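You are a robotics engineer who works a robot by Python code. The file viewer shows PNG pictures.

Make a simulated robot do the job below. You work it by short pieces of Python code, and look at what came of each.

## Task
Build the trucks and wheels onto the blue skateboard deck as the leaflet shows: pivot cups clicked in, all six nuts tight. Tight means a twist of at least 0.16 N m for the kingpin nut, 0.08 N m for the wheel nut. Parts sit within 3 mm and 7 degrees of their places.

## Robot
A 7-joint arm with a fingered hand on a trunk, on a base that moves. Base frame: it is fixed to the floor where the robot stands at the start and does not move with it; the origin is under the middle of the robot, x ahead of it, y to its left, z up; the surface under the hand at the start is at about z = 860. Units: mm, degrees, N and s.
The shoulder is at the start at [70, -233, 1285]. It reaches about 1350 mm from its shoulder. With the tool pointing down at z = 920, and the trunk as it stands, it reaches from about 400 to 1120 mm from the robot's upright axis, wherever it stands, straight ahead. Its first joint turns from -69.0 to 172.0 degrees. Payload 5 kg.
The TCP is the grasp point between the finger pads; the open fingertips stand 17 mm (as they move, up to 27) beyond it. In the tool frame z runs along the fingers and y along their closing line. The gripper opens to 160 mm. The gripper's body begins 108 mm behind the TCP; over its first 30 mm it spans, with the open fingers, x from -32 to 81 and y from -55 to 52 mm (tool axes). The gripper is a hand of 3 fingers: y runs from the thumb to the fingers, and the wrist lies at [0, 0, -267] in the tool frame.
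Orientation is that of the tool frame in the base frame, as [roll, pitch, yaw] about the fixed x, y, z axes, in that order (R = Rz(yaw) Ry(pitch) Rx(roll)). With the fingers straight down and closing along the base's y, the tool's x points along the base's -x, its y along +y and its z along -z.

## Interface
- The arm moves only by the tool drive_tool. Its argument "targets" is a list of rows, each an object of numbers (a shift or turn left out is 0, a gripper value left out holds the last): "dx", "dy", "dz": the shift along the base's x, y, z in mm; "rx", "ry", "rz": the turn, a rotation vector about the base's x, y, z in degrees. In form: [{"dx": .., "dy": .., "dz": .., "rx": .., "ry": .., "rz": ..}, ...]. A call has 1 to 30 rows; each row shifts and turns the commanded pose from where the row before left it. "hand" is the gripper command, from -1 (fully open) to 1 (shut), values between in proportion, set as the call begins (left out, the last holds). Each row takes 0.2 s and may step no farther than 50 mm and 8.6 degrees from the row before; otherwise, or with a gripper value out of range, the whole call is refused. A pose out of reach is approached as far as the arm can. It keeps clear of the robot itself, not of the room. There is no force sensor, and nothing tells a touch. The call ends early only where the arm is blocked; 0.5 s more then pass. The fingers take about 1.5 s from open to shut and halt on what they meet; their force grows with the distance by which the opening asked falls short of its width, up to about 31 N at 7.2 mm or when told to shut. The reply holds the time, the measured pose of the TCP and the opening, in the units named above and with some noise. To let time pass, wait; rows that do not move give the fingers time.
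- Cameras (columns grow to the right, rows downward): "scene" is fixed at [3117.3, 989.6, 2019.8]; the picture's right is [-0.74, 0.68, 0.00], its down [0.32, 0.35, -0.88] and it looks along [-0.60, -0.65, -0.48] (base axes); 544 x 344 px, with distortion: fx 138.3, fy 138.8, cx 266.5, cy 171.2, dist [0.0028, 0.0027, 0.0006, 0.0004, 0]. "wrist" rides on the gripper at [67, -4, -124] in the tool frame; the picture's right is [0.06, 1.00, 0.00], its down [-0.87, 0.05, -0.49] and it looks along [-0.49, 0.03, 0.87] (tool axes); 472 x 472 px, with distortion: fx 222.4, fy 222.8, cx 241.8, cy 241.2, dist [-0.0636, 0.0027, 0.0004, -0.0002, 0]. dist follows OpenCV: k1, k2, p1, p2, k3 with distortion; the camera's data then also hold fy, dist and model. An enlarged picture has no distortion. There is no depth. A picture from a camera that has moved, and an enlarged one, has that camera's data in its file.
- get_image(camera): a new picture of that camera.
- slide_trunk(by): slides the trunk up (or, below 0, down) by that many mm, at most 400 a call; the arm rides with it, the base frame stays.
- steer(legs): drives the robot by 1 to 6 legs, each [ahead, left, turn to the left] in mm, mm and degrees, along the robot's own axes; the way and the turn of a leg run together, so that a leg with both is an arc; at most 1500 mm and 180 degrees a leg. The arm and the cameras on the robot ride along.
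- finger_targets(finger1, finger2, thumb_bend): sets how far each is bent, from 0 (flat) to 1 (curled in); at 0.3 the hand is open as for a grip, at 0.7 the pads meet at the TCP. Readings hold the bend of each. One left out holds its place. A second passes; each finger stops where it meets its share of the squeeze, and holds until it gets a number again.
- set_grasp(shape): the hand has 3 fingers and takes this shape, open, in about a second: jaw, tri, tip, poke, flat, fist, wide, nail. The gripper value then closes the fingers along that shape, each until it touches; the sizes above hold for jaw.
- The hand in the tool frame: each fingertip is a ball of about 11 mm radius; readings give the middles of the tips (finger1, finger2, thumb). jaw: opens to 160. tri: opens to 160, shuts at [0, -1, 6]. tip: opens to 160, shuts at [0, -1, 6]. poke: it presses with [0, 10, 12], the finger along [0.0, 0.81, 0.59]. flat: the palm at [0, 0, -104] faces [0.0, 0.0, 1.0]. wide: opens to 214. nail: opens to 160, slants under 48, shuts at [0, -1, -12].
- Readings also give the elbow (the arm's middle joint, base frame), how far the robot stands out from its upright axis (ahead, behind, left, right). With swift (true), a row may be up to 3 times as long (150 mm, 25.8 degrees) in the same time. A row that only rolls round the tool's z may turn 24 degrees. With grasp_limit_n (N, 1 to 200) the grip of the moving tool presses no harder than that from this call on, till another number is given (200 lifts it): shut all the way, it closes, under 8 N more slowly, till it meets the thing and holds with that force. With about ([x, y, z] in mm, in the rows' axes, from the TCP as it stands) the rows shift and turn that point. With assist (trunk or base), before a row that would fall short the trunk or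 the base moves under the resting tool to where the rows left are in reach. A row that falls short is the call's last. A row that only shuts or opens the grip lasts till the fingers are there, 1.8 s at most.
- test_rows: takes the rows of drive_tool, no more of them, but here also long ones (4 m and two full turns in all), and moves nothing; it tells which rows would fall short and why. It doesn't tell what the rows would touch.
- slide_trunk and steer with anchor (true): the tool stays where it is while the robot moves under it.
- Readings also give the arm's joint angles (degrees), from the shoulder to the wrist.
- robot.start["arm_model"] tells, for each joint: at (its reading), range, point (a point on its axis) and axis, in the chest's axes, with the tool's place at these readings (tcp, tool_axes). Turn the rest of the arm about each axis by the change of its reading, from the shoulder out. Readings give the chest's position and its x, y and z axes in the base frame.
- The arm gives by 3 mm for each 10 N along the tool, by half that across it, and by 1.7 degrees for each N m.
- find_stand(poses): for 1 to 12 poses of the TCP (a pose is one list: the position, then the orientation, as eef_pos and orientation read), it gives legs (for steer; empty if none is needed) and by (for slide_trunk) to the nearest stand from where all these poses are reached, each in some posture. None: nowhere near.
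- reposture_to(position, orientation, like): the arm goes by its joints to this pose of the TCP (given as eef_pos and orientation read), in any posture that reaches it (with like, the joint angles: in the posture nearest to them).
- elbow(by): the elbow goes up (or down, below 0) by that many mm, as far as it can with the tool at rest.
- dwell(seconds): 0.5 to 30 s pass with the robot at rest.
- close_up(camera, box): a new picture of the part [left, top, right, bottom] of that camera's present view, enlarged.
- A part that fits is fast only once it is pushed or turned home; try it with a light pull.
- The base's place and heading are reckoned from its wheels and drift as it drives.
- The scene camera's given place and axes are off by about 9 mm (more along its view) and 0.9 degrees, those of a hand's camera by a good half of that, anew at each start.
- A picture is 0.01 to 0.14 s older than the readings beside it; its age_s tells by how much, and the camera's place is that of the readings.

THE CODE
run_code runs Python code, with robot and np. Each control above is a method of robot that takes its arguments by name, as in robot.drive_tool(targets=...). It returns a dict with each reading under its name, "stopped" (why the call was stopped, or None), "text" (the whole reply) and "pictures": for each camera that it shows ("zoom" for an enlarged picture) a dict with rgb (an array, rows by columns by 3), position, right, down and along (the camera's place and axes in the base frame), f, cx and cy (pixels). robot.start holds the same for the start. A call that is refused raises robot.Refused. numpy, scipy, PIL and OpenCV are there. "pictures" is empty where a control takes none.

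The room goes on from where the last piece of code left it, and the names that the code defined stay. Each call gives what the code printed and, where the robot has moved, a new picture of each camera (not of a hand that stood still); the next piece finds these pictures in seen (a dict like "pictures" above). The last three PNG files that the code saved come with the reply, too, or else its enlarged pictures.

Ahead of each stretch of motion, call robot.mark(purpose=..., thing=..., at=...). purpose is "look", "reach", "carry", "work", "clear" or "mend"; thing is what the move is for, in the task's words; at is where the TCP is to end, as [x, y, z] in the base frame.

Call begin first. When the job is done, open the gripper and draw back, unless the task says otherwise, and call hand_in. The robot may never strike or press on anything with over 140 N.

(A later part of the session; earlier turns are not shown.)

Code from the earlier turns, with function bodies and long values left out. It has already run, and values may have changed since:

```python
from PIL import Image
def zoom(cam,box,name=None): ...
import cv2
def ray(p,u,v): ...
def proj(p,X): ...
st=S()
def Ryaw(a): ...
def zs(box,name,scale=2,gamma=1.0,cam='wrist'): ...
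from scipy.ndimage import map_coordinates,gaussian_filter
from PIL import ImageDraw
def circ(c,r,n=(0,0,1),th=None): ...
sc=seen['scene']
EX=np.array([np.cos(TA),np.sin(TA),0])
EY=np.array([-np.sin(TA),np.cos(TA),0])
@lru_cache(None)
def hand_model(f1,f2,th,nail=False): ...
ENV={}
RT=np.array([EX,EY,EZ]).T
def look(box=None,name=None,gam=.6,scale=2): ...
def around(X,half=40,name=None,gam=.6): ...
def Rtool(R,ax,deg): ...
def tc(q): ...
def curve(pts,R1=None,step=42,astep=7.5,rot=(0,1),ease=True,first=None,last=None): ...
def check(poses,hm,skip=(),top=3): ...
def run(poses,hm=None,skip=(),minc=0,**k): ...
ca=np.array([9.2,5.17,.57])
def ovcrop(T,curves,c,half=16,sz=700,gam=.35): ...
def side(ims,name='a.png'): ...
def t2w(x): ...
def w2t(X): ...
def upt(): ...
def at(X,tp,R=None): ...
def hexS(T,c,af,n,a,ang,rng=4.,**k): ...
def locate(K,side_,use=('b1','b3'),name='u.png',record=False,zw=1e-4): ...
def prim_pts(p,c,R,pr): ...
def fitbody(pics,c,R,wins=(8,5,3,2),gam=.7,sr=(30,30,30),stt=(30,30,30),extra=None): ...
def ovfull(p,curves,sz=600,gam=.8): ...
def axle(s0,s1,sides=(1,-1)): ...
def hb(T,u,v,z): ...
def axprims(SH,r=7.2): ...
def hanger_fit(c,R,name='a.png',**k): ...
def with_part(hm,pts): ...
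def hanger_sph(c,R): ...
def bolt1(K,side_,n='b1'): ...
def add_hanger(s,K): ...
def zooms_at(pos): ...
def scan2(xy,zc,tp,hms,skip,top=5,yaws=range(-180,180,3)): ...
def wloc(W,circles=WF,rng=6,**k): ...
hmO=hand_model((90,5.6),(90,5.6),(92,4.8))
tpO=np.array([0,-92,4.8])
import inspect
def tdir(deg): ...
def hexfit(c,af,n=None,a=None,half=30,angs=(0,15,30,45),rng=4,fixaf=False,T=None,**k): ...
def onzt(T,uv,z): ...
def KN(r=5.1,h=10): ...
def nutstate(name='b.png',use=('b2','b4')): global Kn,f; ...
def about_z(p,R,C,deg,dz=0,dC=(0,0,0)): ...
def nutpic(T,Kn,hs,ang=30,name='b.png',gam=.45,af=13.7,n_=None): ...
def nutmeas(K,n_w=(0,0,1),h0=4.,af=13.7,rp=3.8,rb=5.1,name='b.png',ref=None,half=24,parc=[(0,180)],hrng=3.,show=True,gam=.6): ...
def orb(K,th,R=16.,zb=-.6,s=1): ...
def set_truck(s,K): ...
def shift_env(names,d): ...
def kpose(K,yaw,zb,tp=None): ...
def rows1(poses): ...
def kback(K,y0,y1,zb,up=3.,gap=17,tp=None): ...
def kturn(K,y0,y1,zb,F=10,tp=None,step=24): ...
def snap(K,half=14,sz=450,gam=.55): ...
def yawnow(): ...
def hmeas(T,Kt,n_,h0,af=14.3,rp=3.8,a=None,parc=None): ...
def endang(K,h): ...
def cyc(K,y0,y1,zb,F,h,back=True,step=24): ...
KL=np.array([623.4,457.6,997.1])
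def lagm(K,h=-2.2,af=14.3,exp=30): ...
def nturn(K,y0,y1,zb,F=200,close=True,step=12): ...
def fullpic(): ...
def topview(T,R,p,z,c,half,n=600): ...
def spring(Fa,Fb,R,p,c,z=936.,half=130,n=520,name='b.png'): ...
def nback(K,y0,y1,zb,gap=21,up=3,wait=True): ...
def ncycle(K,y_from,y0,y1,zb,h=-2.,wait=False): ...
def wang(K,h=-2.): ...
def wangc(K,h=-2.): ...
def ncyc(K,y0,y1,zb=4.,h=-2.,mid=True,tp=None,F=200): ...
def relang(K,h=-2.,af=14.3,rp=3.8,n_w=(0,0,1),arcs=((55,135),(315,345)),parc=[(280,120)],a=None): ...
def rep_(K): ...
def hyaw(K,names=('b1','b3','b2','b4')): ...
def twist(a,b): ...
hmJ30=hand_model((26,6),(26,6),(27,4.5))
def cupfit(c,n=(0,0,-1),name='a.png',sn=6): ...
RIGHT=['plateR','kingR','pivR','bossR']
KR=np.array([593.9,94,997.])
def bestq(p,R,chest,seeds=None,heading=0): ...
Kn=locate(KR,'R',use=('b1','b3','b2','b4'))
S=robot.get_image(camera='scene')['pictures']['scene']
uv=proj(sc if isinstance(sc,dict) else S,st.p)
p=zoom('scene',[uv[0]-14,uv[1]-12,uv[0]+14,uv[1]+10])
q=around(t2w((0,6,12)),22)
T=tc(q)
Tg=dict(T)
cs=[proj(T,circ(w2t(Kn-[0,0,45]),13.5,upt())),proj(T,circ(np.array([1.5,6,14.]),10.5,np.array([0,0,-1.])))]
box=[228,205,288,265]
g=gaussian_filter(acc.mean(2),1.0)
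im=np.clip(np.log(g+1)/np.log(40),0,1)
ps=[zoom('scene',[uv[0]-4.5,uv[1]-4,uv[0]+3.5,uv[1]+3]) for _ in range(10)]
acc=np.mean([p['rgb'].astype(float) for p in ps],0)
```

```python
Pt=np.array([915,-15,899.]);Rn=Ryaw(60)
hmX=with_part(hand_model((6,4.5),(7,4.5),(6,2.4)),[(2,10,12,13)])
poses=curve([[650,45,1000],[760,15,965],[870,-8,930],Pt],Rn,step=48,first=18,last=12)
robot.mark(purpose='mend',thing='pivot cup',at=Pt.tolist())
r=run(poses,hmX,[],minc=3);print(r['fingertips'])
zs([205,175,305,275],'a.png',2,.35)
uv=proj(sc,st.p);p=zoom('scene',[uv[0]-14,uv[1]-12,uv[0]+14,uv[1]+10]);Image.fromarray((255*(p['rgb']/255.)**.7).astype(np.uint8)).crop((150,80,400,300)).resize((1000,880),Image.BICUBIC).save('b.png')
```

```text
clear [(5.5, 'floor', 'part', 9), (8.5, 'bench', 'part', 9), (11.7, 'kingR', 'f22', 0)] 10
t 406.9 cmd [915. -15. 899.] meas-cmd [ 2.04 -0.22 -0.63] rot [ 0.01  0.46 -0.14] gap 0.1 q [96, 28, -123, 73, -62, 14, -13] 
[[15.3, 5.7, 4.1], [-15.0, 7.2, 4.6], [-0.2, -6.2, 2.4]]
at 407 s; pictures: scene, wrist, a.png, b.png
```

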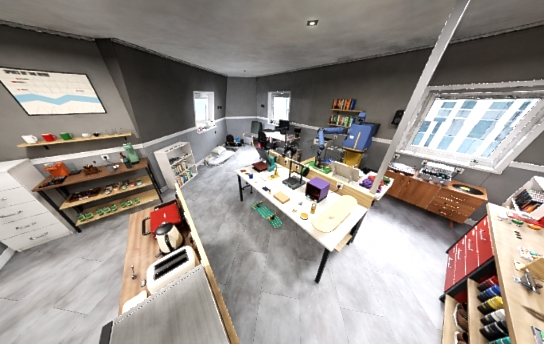

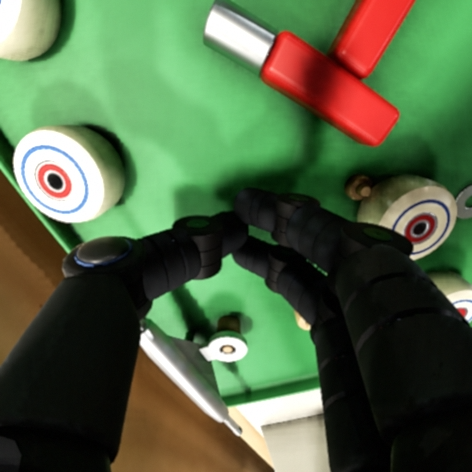

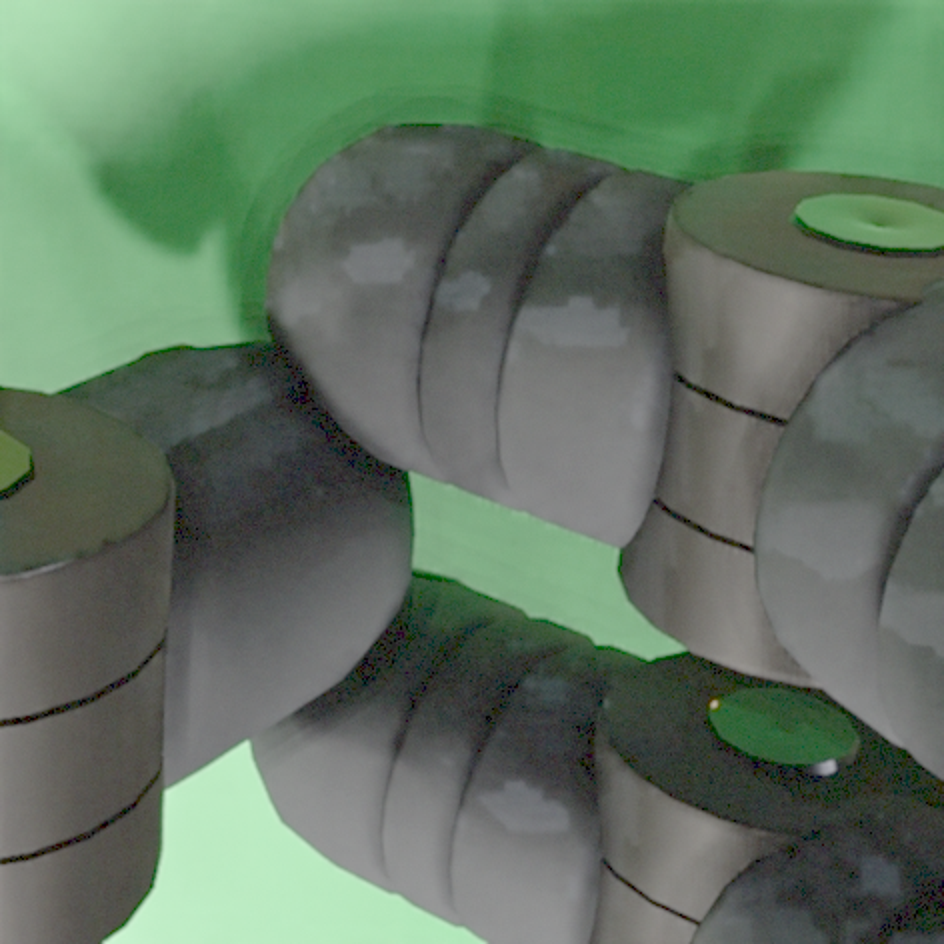

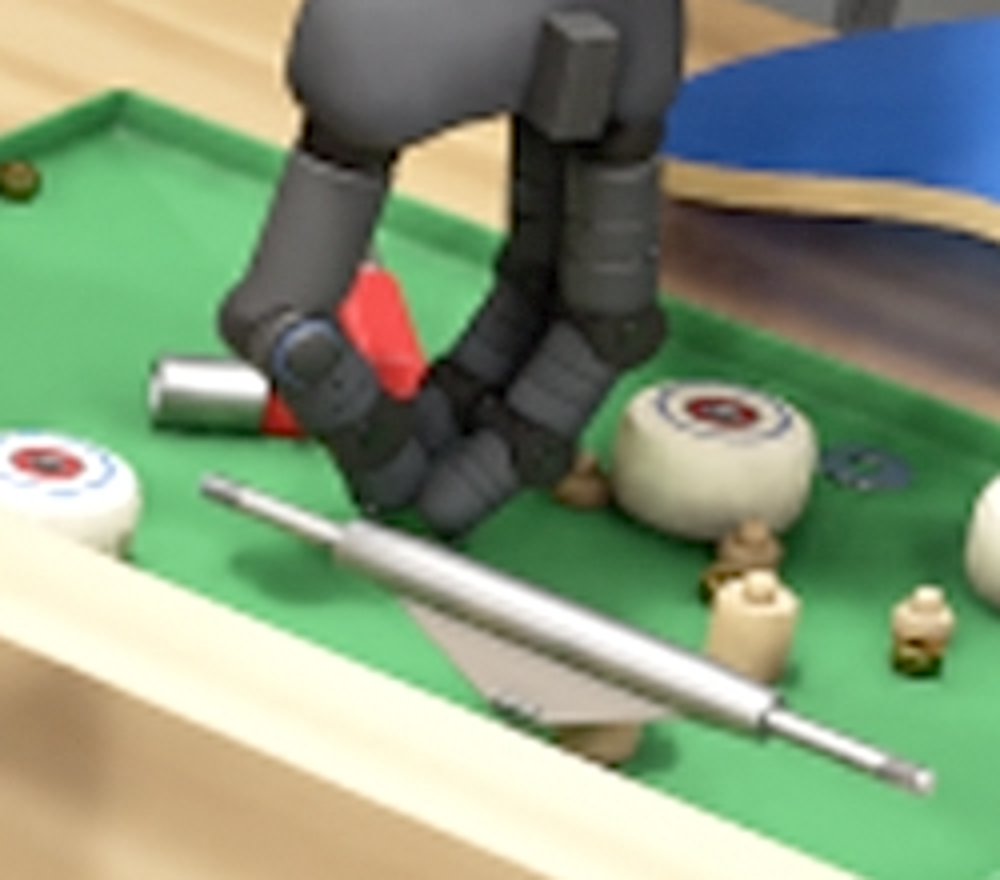

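```python
def scz(X,name,crop=None,sz=1100,gam=.7,n=4):
    uv=proj(sc,np.array(X,float));ps=[zoom('scene',[uv[0]-14,uv[1]-11,uv[0]+14,uv[1]+11]) for _ in range(n)];acc=np.mean([p['rgb'].astype(float) for p in ps],0)
    im=Image.fromarray((255*(acc/255.)**gam).astype(np.uint8))
    if crop: w,h=im.size;im=im.crop((w/2-crop,h/2-crop*.75,w/2+crop,h/2+crop*.75))
    im.resize((sz,int(sz*im.size[1]/im.size[0])),Image.BICUBIC).save(name);return ps[0]
scz([592,70,950],'a.png',110);scz([740,80,900],'b.png',None,1400);scz([400,100,300],'c.png',None,1100)
```

```text
at 407 s; pictures: a.png, b.png, c.png
```

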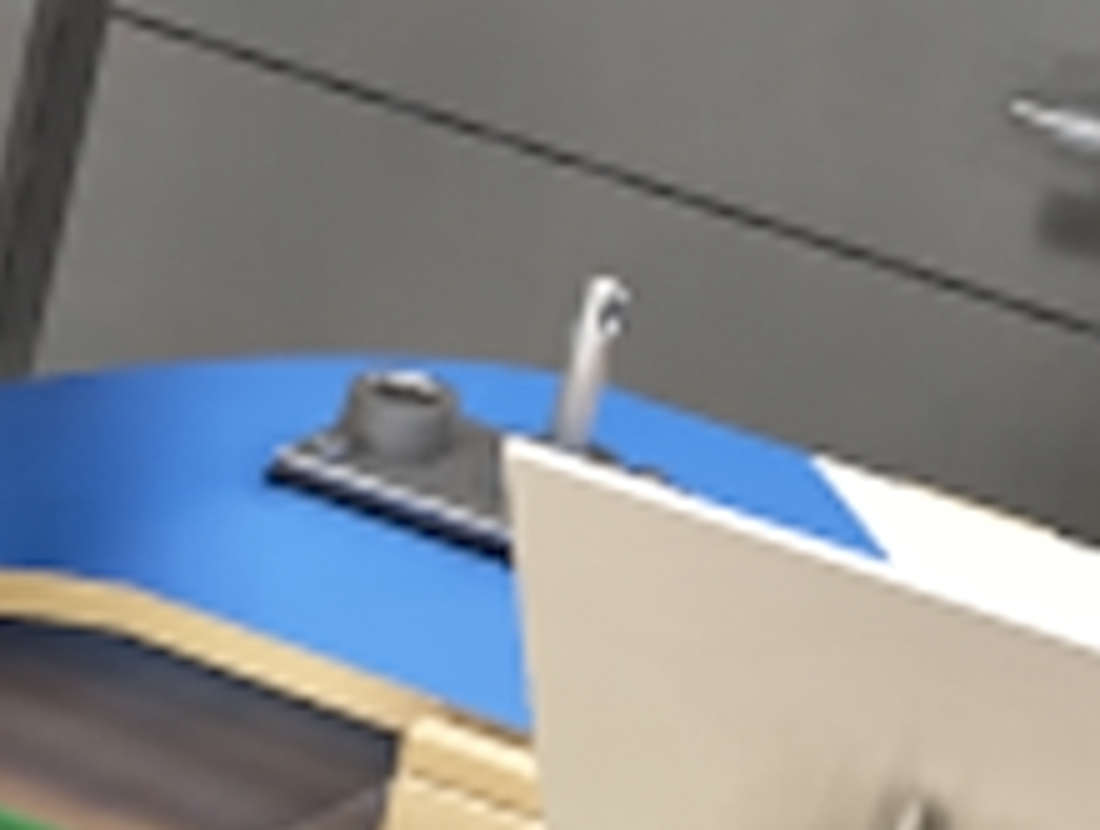

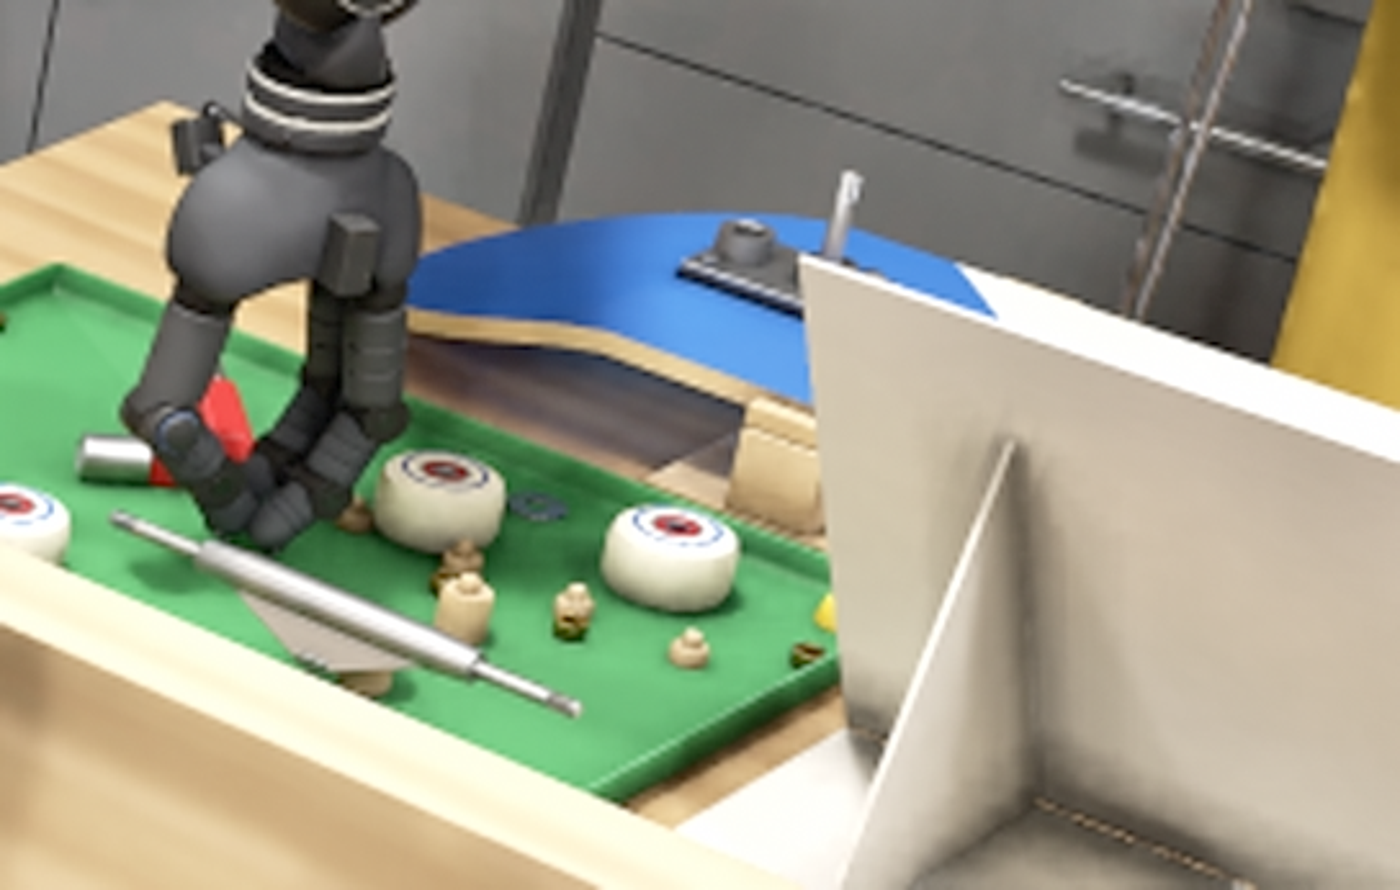

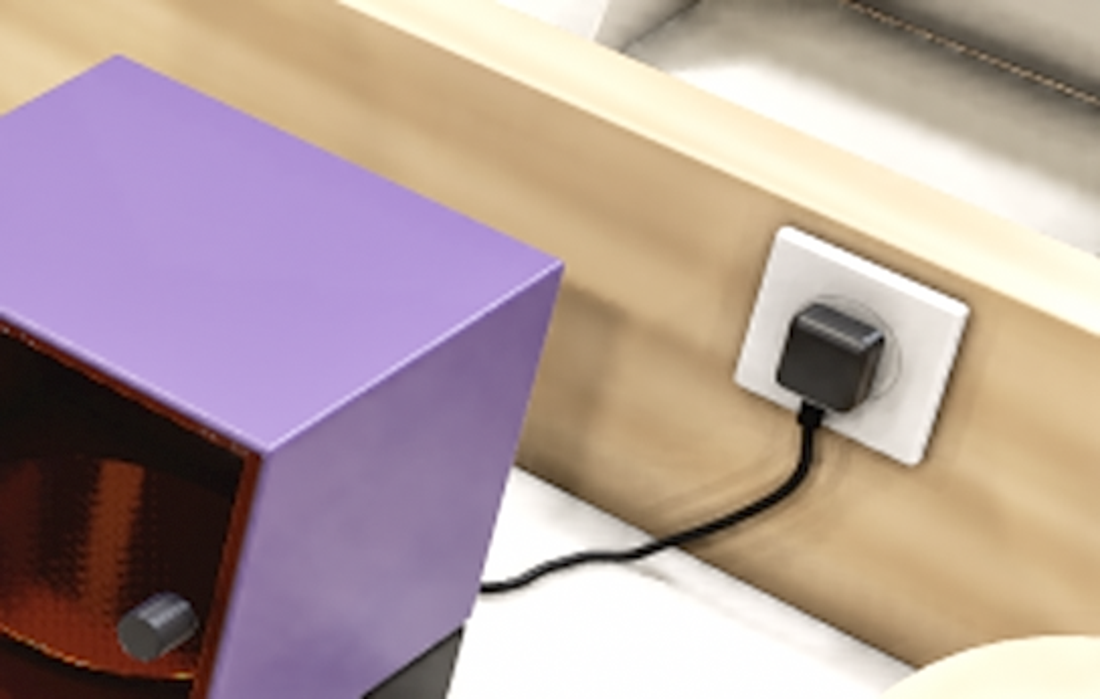

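```python
q=look();Image.fromarray((255*(q['rgb']/255.)**.55).astype(np.uint8)).resize((1000,1000),Image.BICUBIC).save('c.png')
Pt=np.array([735,30,1090.]);Rn=Ryaw(85)
poses=curve([[905,-12,950],[820,10,1050],Pt],Rn,step=48,first=18,last=14)
robot.mark(purpose='look',thing='pivot cup',at=Pt.tolist())
print(check(poses[2:],hmO,[],1))
r=run(poses,hmJ30,[],minc=3,hand=-1,grasp_limit_n=200)
q=look();Image.fromarray((255*(q['rgb']/255.)**.6).astype(np.uint8)).resize((1200,1200),Image.BICUBIC).save('a.png')
```

```text
[(9.8, 'axle2', 'th2', 0)]
clear [(21.1, 'floor', 'f12', 0), (24.1, 'bench', 'f12', 0), (25.7, 'axle2', 'th1', 0)] 8
t 408.9 cmd [ 735.   30. 1090.] meas-cmd [ 0.73  0.22 -0.57] rot [-0.06  0.03 -0.38] gap 159.4 q [114, 38, -120, 109, -70, 12, -16]
at 409 s; pictures: scene, wrist, c.png, a.png
```

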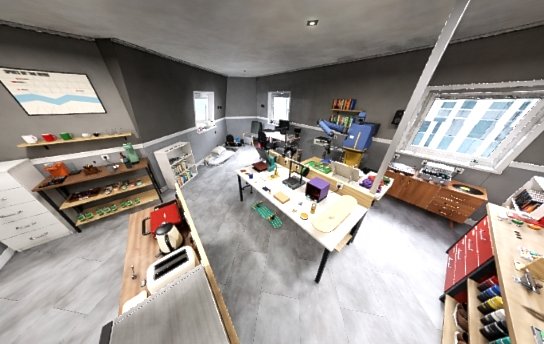

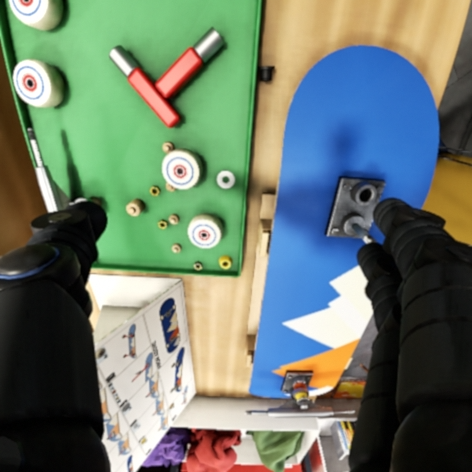

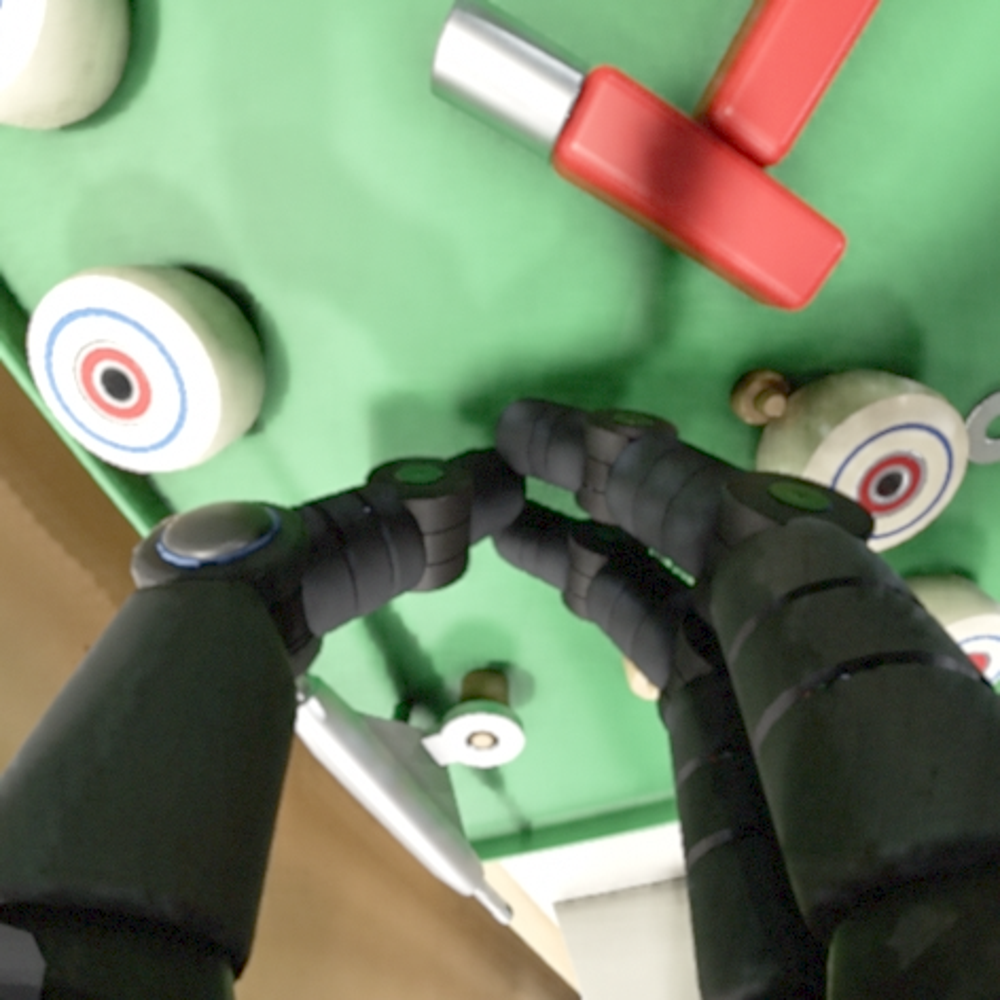

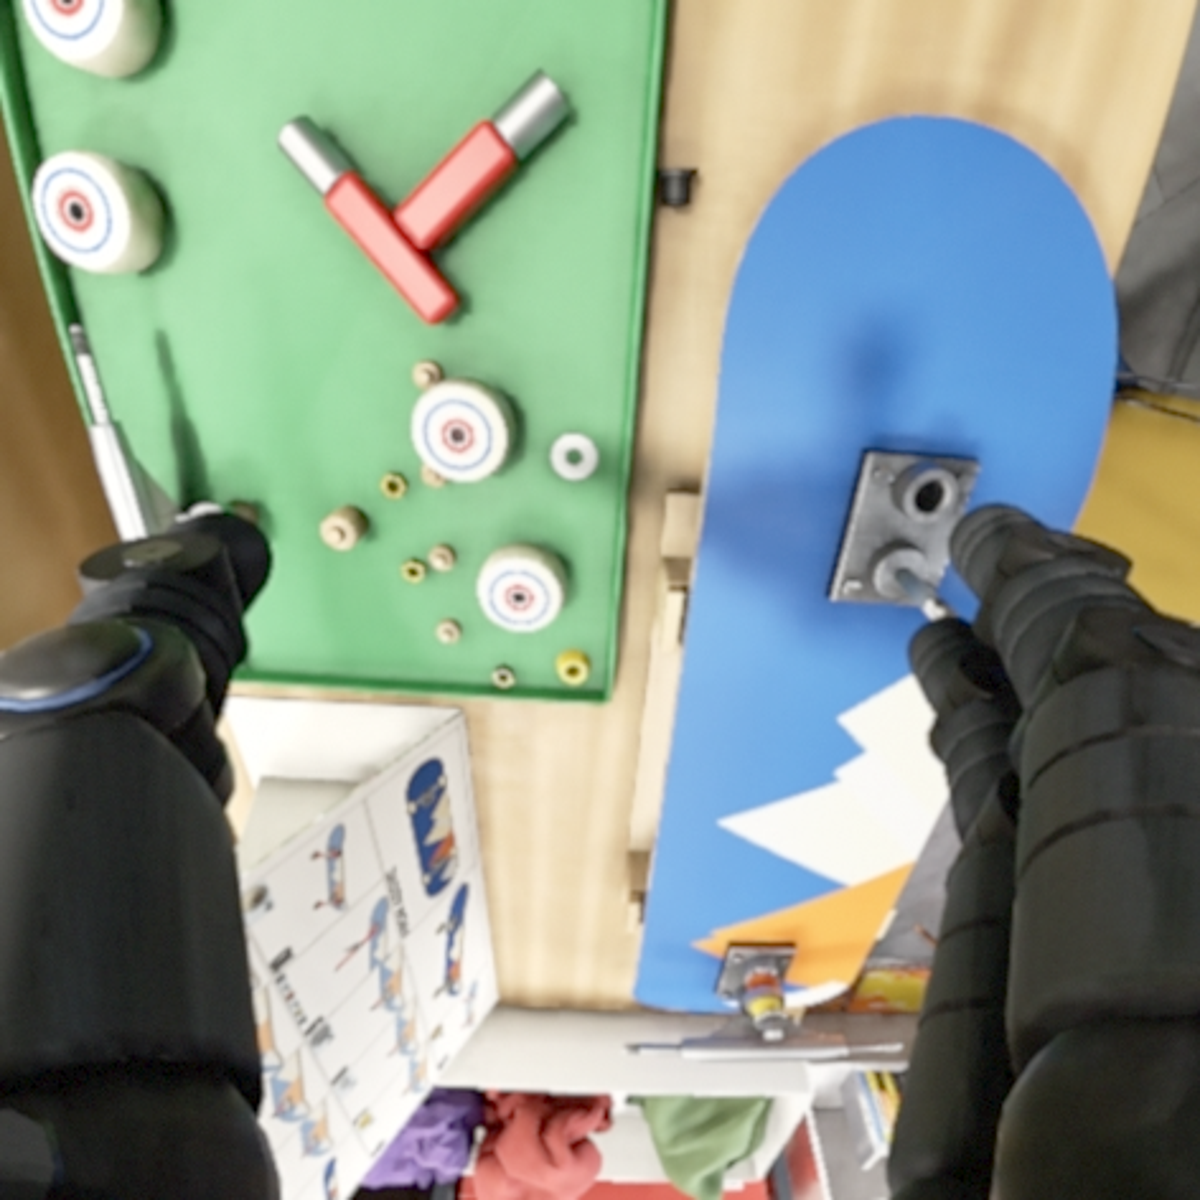

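```python
q=look([246,54,286,94],'a.png',.6);Tc=tc(q);Rv,pv=st.R,st.p.copy()
def w_on(T,uv,z,R=None,p=None):
    R=st.R if R is None else R;p=st.p if p is None else p;o,d=ray(T,*uv);o=R.apply(o)+p;d=R.apply(d);return o+d*(z-o[2])/d[2]
print(w_on(Tc,(236,236),869))
im,_=topview(Tc,st.R,st.p,869.,w_on(Tc,(236,236),869),25,900);im=Image.fromarray((255*(im/255.)**.55).astype(np.uint8));im.save('b.png')
print([k for k in ENV if 'deck' in k],ENV['deck'],ENV['bench'])
Fv=fullpic()
```

```text
[701.25 -81.98 869.  ]
['deck'] ('box', array([605.58, 275.71, 928.  ]), array([[ 1.  ,  0.09,  0.  ],
       [-0.09,  1.  ,  0.  ],
       [ 0.  ,  0.  ,  1.  ]]), array([103., 400.,   8.])) ('box', array([805.05, 280.9 , 832.75]), array([[ 1.  ,  0.09,  0.  ],
       [-0.09,  1.  ,  0.  ],
       [ 0.  ,  0.  ,  1.  ]]), array([322.5 , 650.  ,  32.75]))
at 409 s; pictures: a.png, b.png
```

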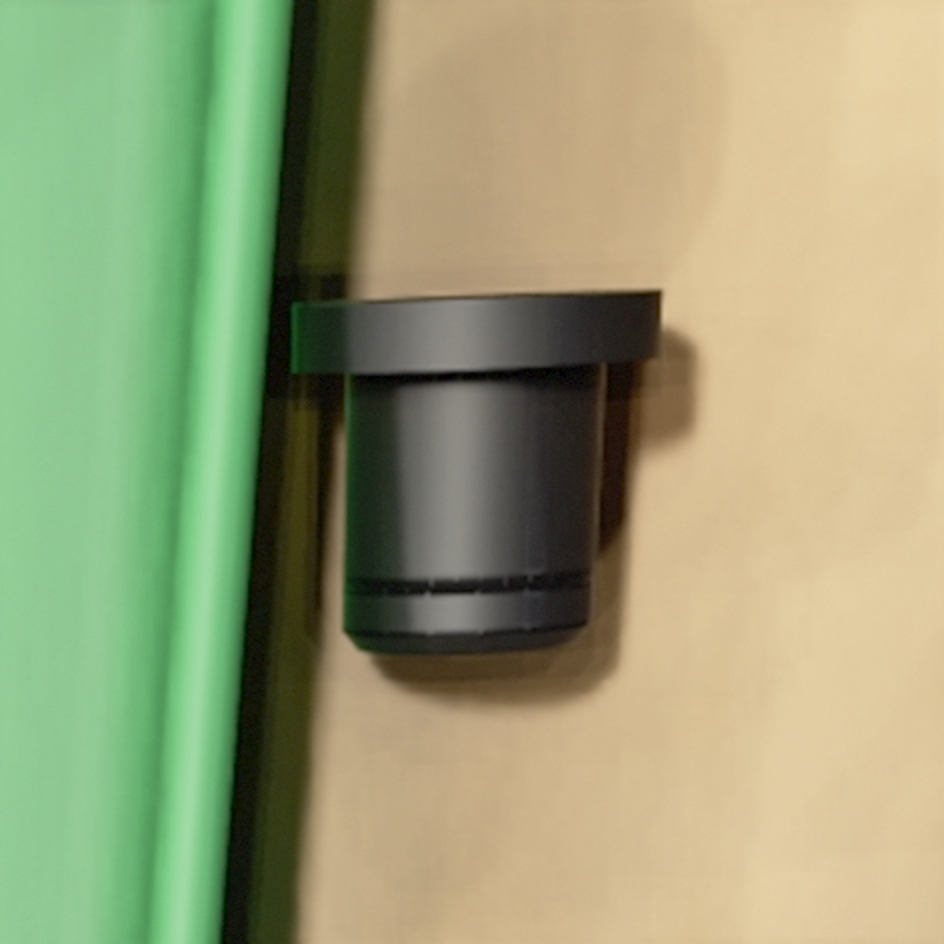

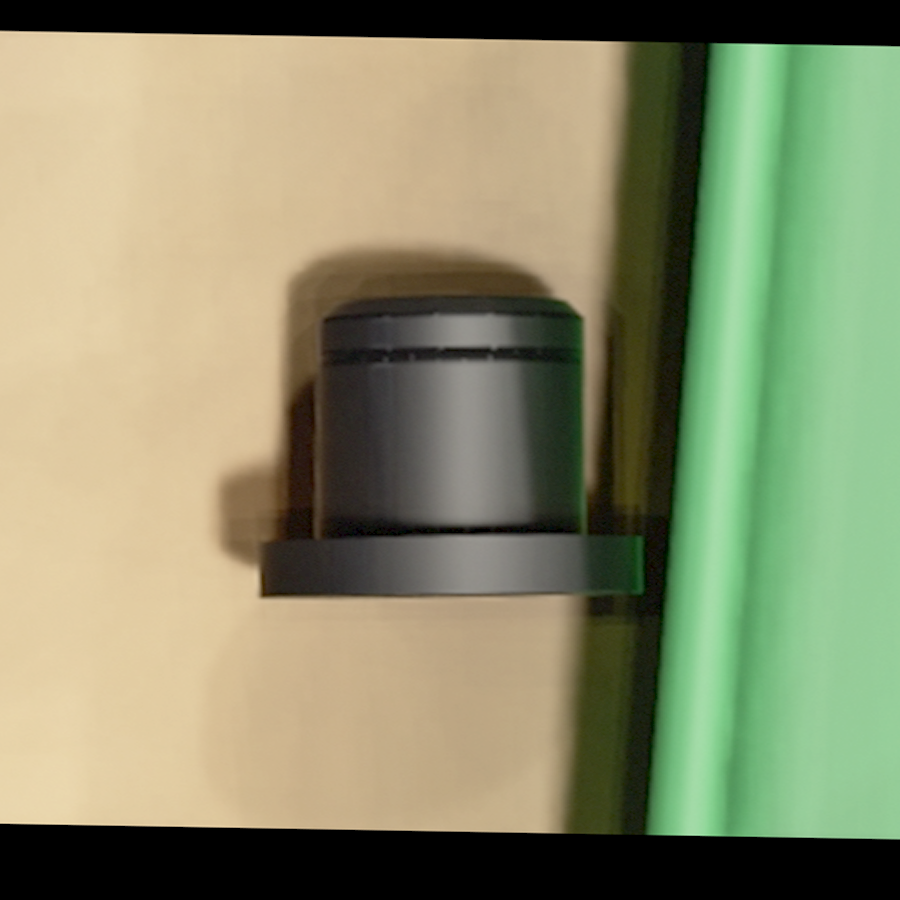

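```python
S_=zoom('scene',[proj(sc,np.array([600,-40,910.]))[0]-14,proj(sc,np.array([600,-40,910.]))[1]-11,proj(sc,np.array([600,-40,910.]))[0]+14,proj(sc,np.array([600,-40,910.]))[1]+11])
rgb=Fv['rgb'].astype(float);m=((rgb[...,2]>rgb[...,0]+50)&(rgb[...,2]>120)).astype(np.uint8);m[200:]=0;m[:,:265]=0
cn=max(cv2.findContours(m,cv2.RETR_EXTERNAL,cv2.CHAIN_APPROX_NONE)[0],key=len)[:,0,:].astype(float)
cn=cn[cn[:,1]<150]
KRn=np.array([592.,93.8,997]);
def tailz(u,u0,sl): return 936-sl*np.clip(u-u0,0,None)
out=[]
for u0,sl in ((75,.2),(75,.3),(90,.35),(100,.4)):
    P=[]
    for uv in cn[::6]:
        z=930
        for _ in range(6):
            X=w_on(Fv,uv,z,Rv,pv);z=tailz(-(X-KRn)@EY,u0,sl)
        P.append(X)
    P=np.array(P);u=-(P-KRn)@EY;w=(P-KRn)@EX;i=u.argmax();print(u0,sl,'tip u,w,z',u[i].round(),w[i].round(),P[i,2].round(),'mid w at u>130',((w[u>130].max()+w[u>130].min())/2).round(1),[(int(a),int(w[(abs(u-a)<6)&(w>0)].mean())) for a in (110,130,150,165,180) if ((abs(u-a)<6)&(w>0)).any()]);out.append(P)
im=Image.fromarray(S_['rgb']).resize((1088,692),Image.BICUBIC);d=ImageDraw.Draw(im)
ref=proj(S_,KRn)*2;print(ref)
for P,col in zip(out,('red','yellow','lime','magenta')):
    for uv in proj(S_,P)*2: d.ellipse([uv[0]-1,uv[1]-1,uv[0]+1,uv[1]+1],fill=col)
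d.ellipse([ref[0]-3,ref[1]-3,ref[0]+3,ref[1]+3],fill='red');im.save('a.png')
```

```text
75 0.2 tip u,w,z 196.0 6.0 912.0 mid w at u>130 9.6 [(110, 101), (130, 99), (150, 89), (165, 81), (180, 62)]
75 0.3 tip u,w,z 199.0 -0.0 899.0 mid w at u>130 6.5 [(110, 101), (130, 98), (150, 91), (165, 79), (180, 65)]
90 0.35 tip u,w,z 200.0 -1.0 898.0 mid w at u>130 7.7 [(110, 101), (130, 98), (150, 90), (165, 79), (180, 65)]
100 0.4 tip u,w,z 200.0 -2.0 896.0 mid w at u>130 8.6 [(110, 102), (130, 98), (150, 90), (165, 79), (180, 65)]
[821.66 277.13]
at 409 s; pictures: a.png
```

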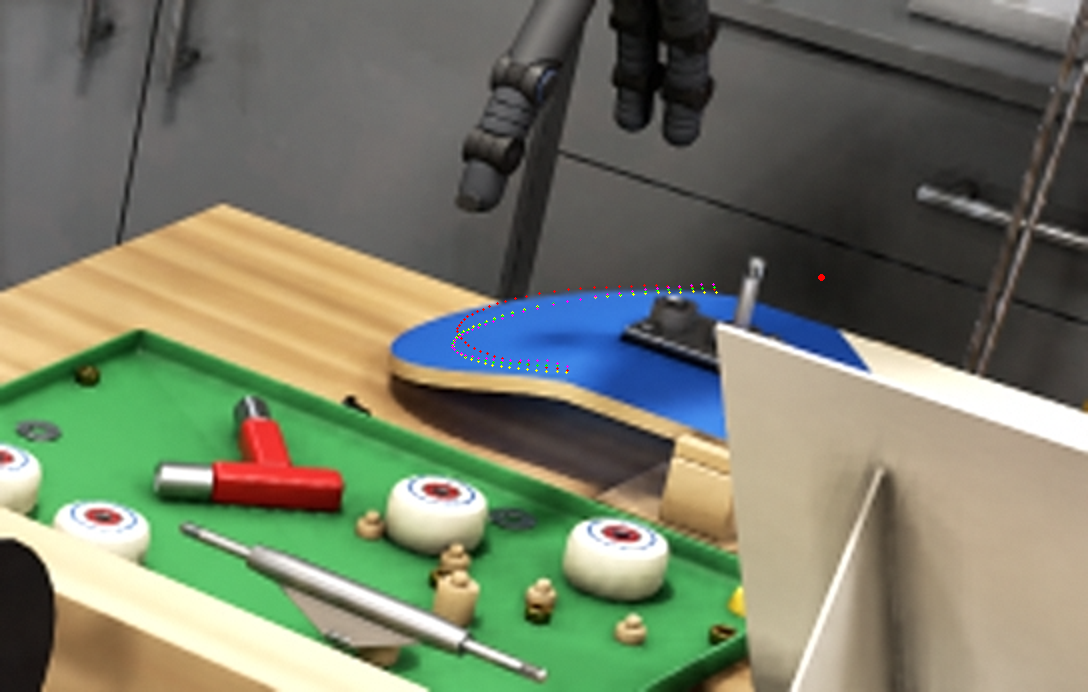

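```python
def set_deck(KL_,KR_):
    c=(KL_+KR_)/2;box('deck',[c[0],c[1],930],RT,[103,np.linalg.norm((KL_-KR_)[:2])/2+85,6.5])
    for s,K,sg_ in (('R',KR_,-1),('L',KL_,1)):
        for i,(u0,u1,w) in enumerate(((85,112,103),(112,135,102),(135,152,98),(152,167,91),(167,182,80),(182,195,64),(195,205,40))):
            zt=936-.33*(u0-85);cc=K+sg_*(u0+u1)/2*EY;box('tail%s%d'%(s,i),[cc[0],cc[1],zt-13],RT,[w,(u1-u0)/2,13])
KR=KRn.copy();set_deck(KL,KR);shift_env(RIGHT,np.r_[KR[:2]-ENV['kingR'][1],0])
RO3=Rtool(Ryaw(165),[1,0,0],-14)
HK=np.array([701.8,-74.8,890.3])
Pt=at(HK+[0,3,17],tpO,RO3);print(Pt)
poses=curve([[715,-60,1040],Pt+[0,0,25],Pt],RO3,rot=(0,.8),step=35)
robot.mark(purpose='mend',thing='pivot cup',at=Pt.tolist())
r=run(poses,hmO,[],minc=3);print(r['fingertips'])
q=around(np.array([701.8,-81,876]),45,'a.png',.6);T=tc(q)
CUPL=[(10.5,0,None,0),(10.5,-3.3,None,0),(7.5,-15.5,None,0)]
def cupdraw(T,c,a): return [proj(T,circ(w2t(c+h*a),r_,st.R.inv().apply(a))) for r_,h,_,_ in CUPL]
ca=np.array([0,-np.cos(.225),np.sin(.225)]);cc=np.array([701.8,-89.2,876.]);side([ovcrop(T,cupdraw(T,cc,ca),w2t(cc-8*ca),24,800,.55)],'a.png')
```

```text
Traceback (most recent call last):
  File "code213", line 6, in <module>
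    KR=KRn.copy();set_deck(KL,KR);shift_env(RIGHT,np.r_[KR[:2]-ENV['kingR'][1],0])
                  ~~~~~~~~^^^^^^^
  File "code213", line 2, in set_deck
    c=(KL_+KR_)/2;box('deck',[c[0],c[1],930],RT,[103,np.linalg.norm((KL_-KR_)[:2])/2+85,6.5])
                  ~~~^^^^^^^^^^^^^^^^^^^^^^^^^^^^^^^^^^^^^^^^^^^^^^^^^^^^^^^^^^^^^^^^^^^^^^^^
TypeError: 'list' object is not callable
at 409 s; pictures: none, as the robot has not moved
```

```python
def box(n,c,R,h): ENV[n]=('box',np.array(c,float),np.array(R,float),np.array(h,float))
KR=KRn.copy();set_deck(KL,KR);shift_env(RIGHT,np.r_[KR[:2]-ENV['kingR'][1],0])
RO3=Rtool(Ryaw(165),[1,0,0],-14)
HK=np.array([701.8,-74.8,890.3])
Pt=at(HK+[0,3,17],tpO,RO3);print(Pt)
poses=curve([[715,-60,1040],Pt+[0,0,25],Pt],RO3,rot=(0,.8),step=35)
robot.mark(purpose='mend',thing='pivot cup',at=Pt.tolist())
r=run(poses,hmO,[],minc=3);print(r['fingertips'])
q=around(np.array([701.8,-81,876]),45,'a.png',.6);T=tc(q)
CUPL=[(10.5,0,None,0),(10.5,-3.3,None,0),(7.5,-15.5,None,0)]
def cupdraw(T,c,a): return [proj(T,circ(w2t(c+h*a),r_,st.R.inv().apply(a))) for r_,h,_,_ in CUPL]
ca=np.array([0,-np.cos(.225),np.sin(.225)]);cc=np.array([701.8,-89.2,876.]);side([ovcrop(T,cupdraw(T,cc,ca),w2t(cc-8*ca),24,800,.55)],'a.png')
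```

```text
[ 679.   -156.9   934.21]
clear [(14.8, 'tailR2', 'th2', 12), (15.9, 'wallN', 'th2', 12), (18.6, 'tailR1', 'th1', 12)] 13
t 412.0 cmd [ 679.   -156.9   934.21] meas-cmd [ 0.17  1.59 -0.19] rot [-0.14 -0.22 -0.31] gap 159.4 q [107, 44, -132, 108, -71, -2, -105] 
[[14.3, 91.1, 5.9], [-14.8, 90.8, 6.1], [0.6, -92.1, 4.8]]
at 412 s; pictures: scene, wrist, a.png
```

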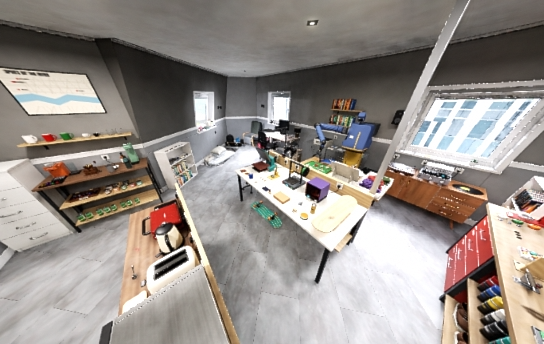

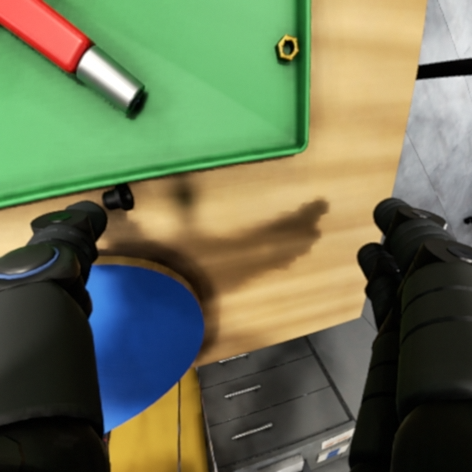

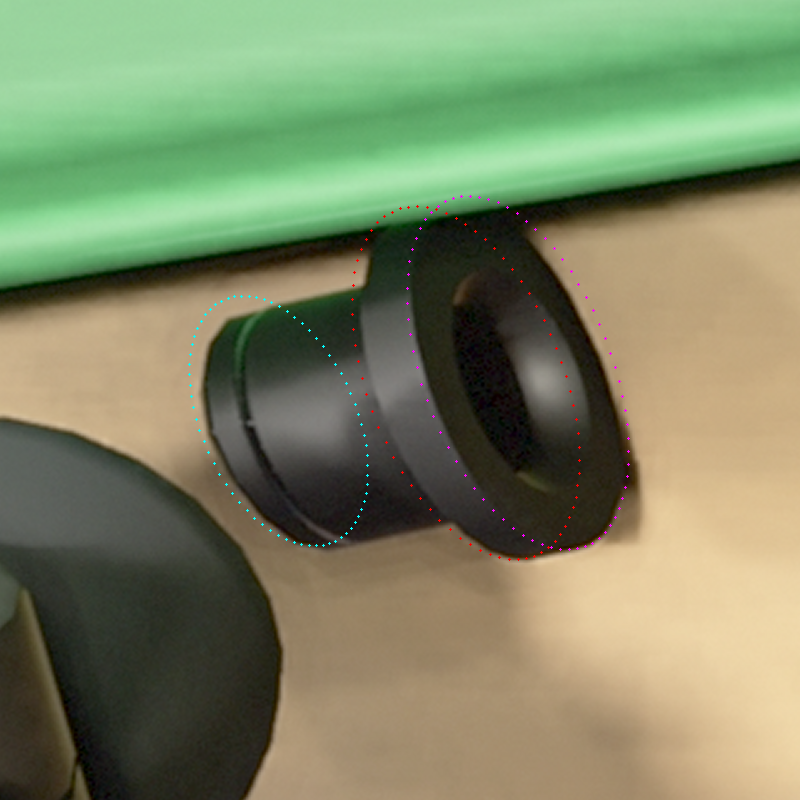

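```python
x0=np.array([701.0,-72.5,890.0])
pts=[x0+[0,0,7],x0]+[x0-s*EY for s in (5,12,21)]
r=run([(at(x,tpO,RO3),RO3) for x in pts],hmO,[],minc=1);print(r['fingertips'])
cc1=cc-18*EY;q=around(cc1-8*ca,45);T=tc(q);side([ovcrop(T,cupdraw(T,cc1,ca),w2t(cc1-8*ca),30,800,.55)],'a.png')
```

```text
clear [(3.2, 'wallN', 'th2', 1), (12.9, 'tailR2', 'th1', 1), (13.5, 'bench', 'th2', 1)] 5
t 413.6 cmd [ 676.37 -178.52  916.91] meas-cmd [-1.33  0.8  -0.56] rot [ 0.1  -0.07 -0.38] gap 159.2 q [106, 46, -133, 107, -70, -3, -107] 
[[14.3, 91.1, 5.9], [-14.8, 90.8, 6.1], [0.0, -92.2, 3.7]]
at 414 s; pictures: scene, wrist, a.png
```

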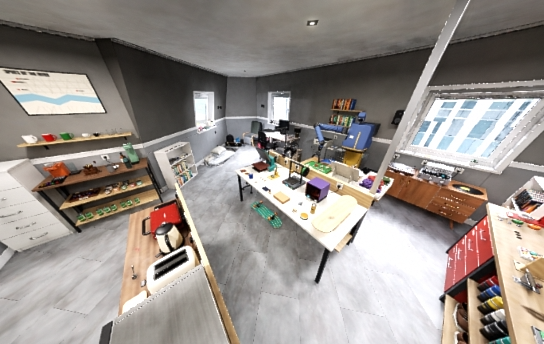

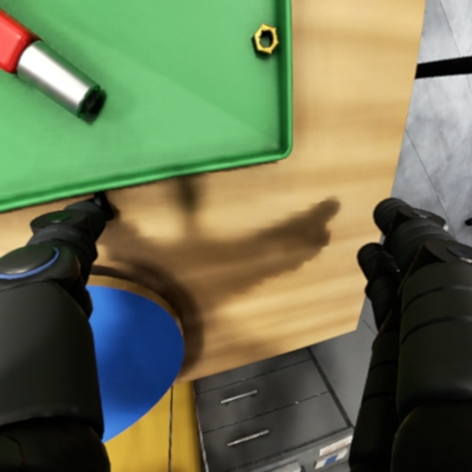

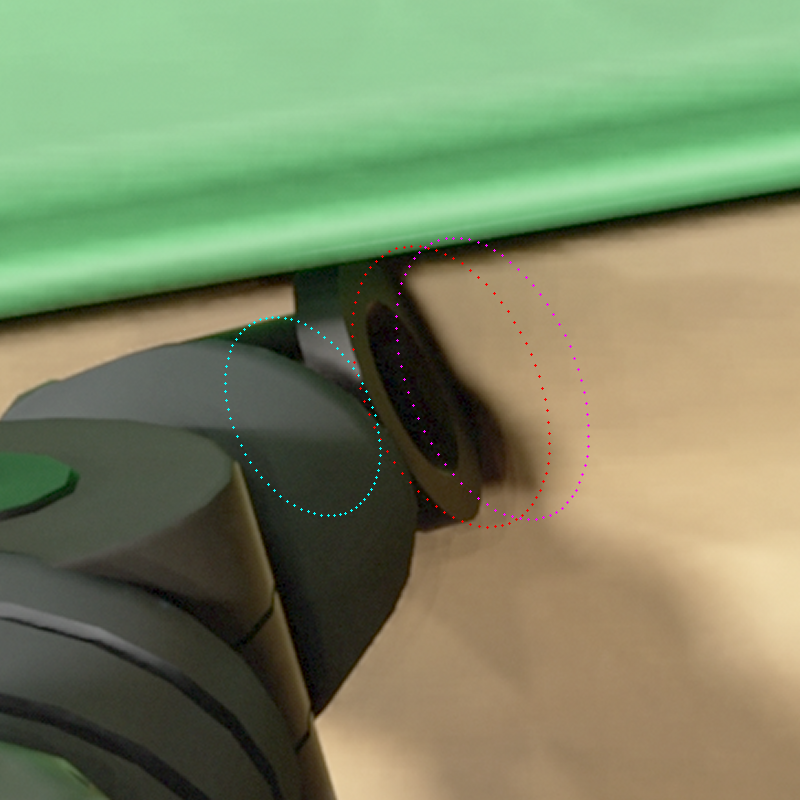

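```python
x1=x0-21*EY+[0,0,-1.2]
pts=[x1]+[x1-s*EY for s in (7,16,26,36,44)]
r=run([(at(x,tpO,RO3),RO3) for x in pts],hmO,[],minc=1);print(r['fingertips'])
cc1=cc-58*EY;q=around(cc1-8*ca,45);T=tc(q);side([ovcrop(T,cupdraw(T,cc1,ca),w2t(cc1-8*ca),30,800,.55)],'a.png')
```

```text
clear [(2.6, 'wallN', 'th2', 0), (12.3, 'bench', 'th2', 0), (12.8, 'floor', 'th2', 0)] 6
t 415.3 cmd [ 672.53 -222.36  915.71] meas-cmd [-0.09  1.46 -0.38] rot [-0.08 -0.13 -0.39] gap 159.1 q [104, 51, -131, 106, -72, -5, -112] 
[[14.3, 91.1, 5.9], [-14.8, 90.8, 6.1], [0.4, -90.7, 4.8]]
at 415 s; pictures: scene, wrist, a.png
```

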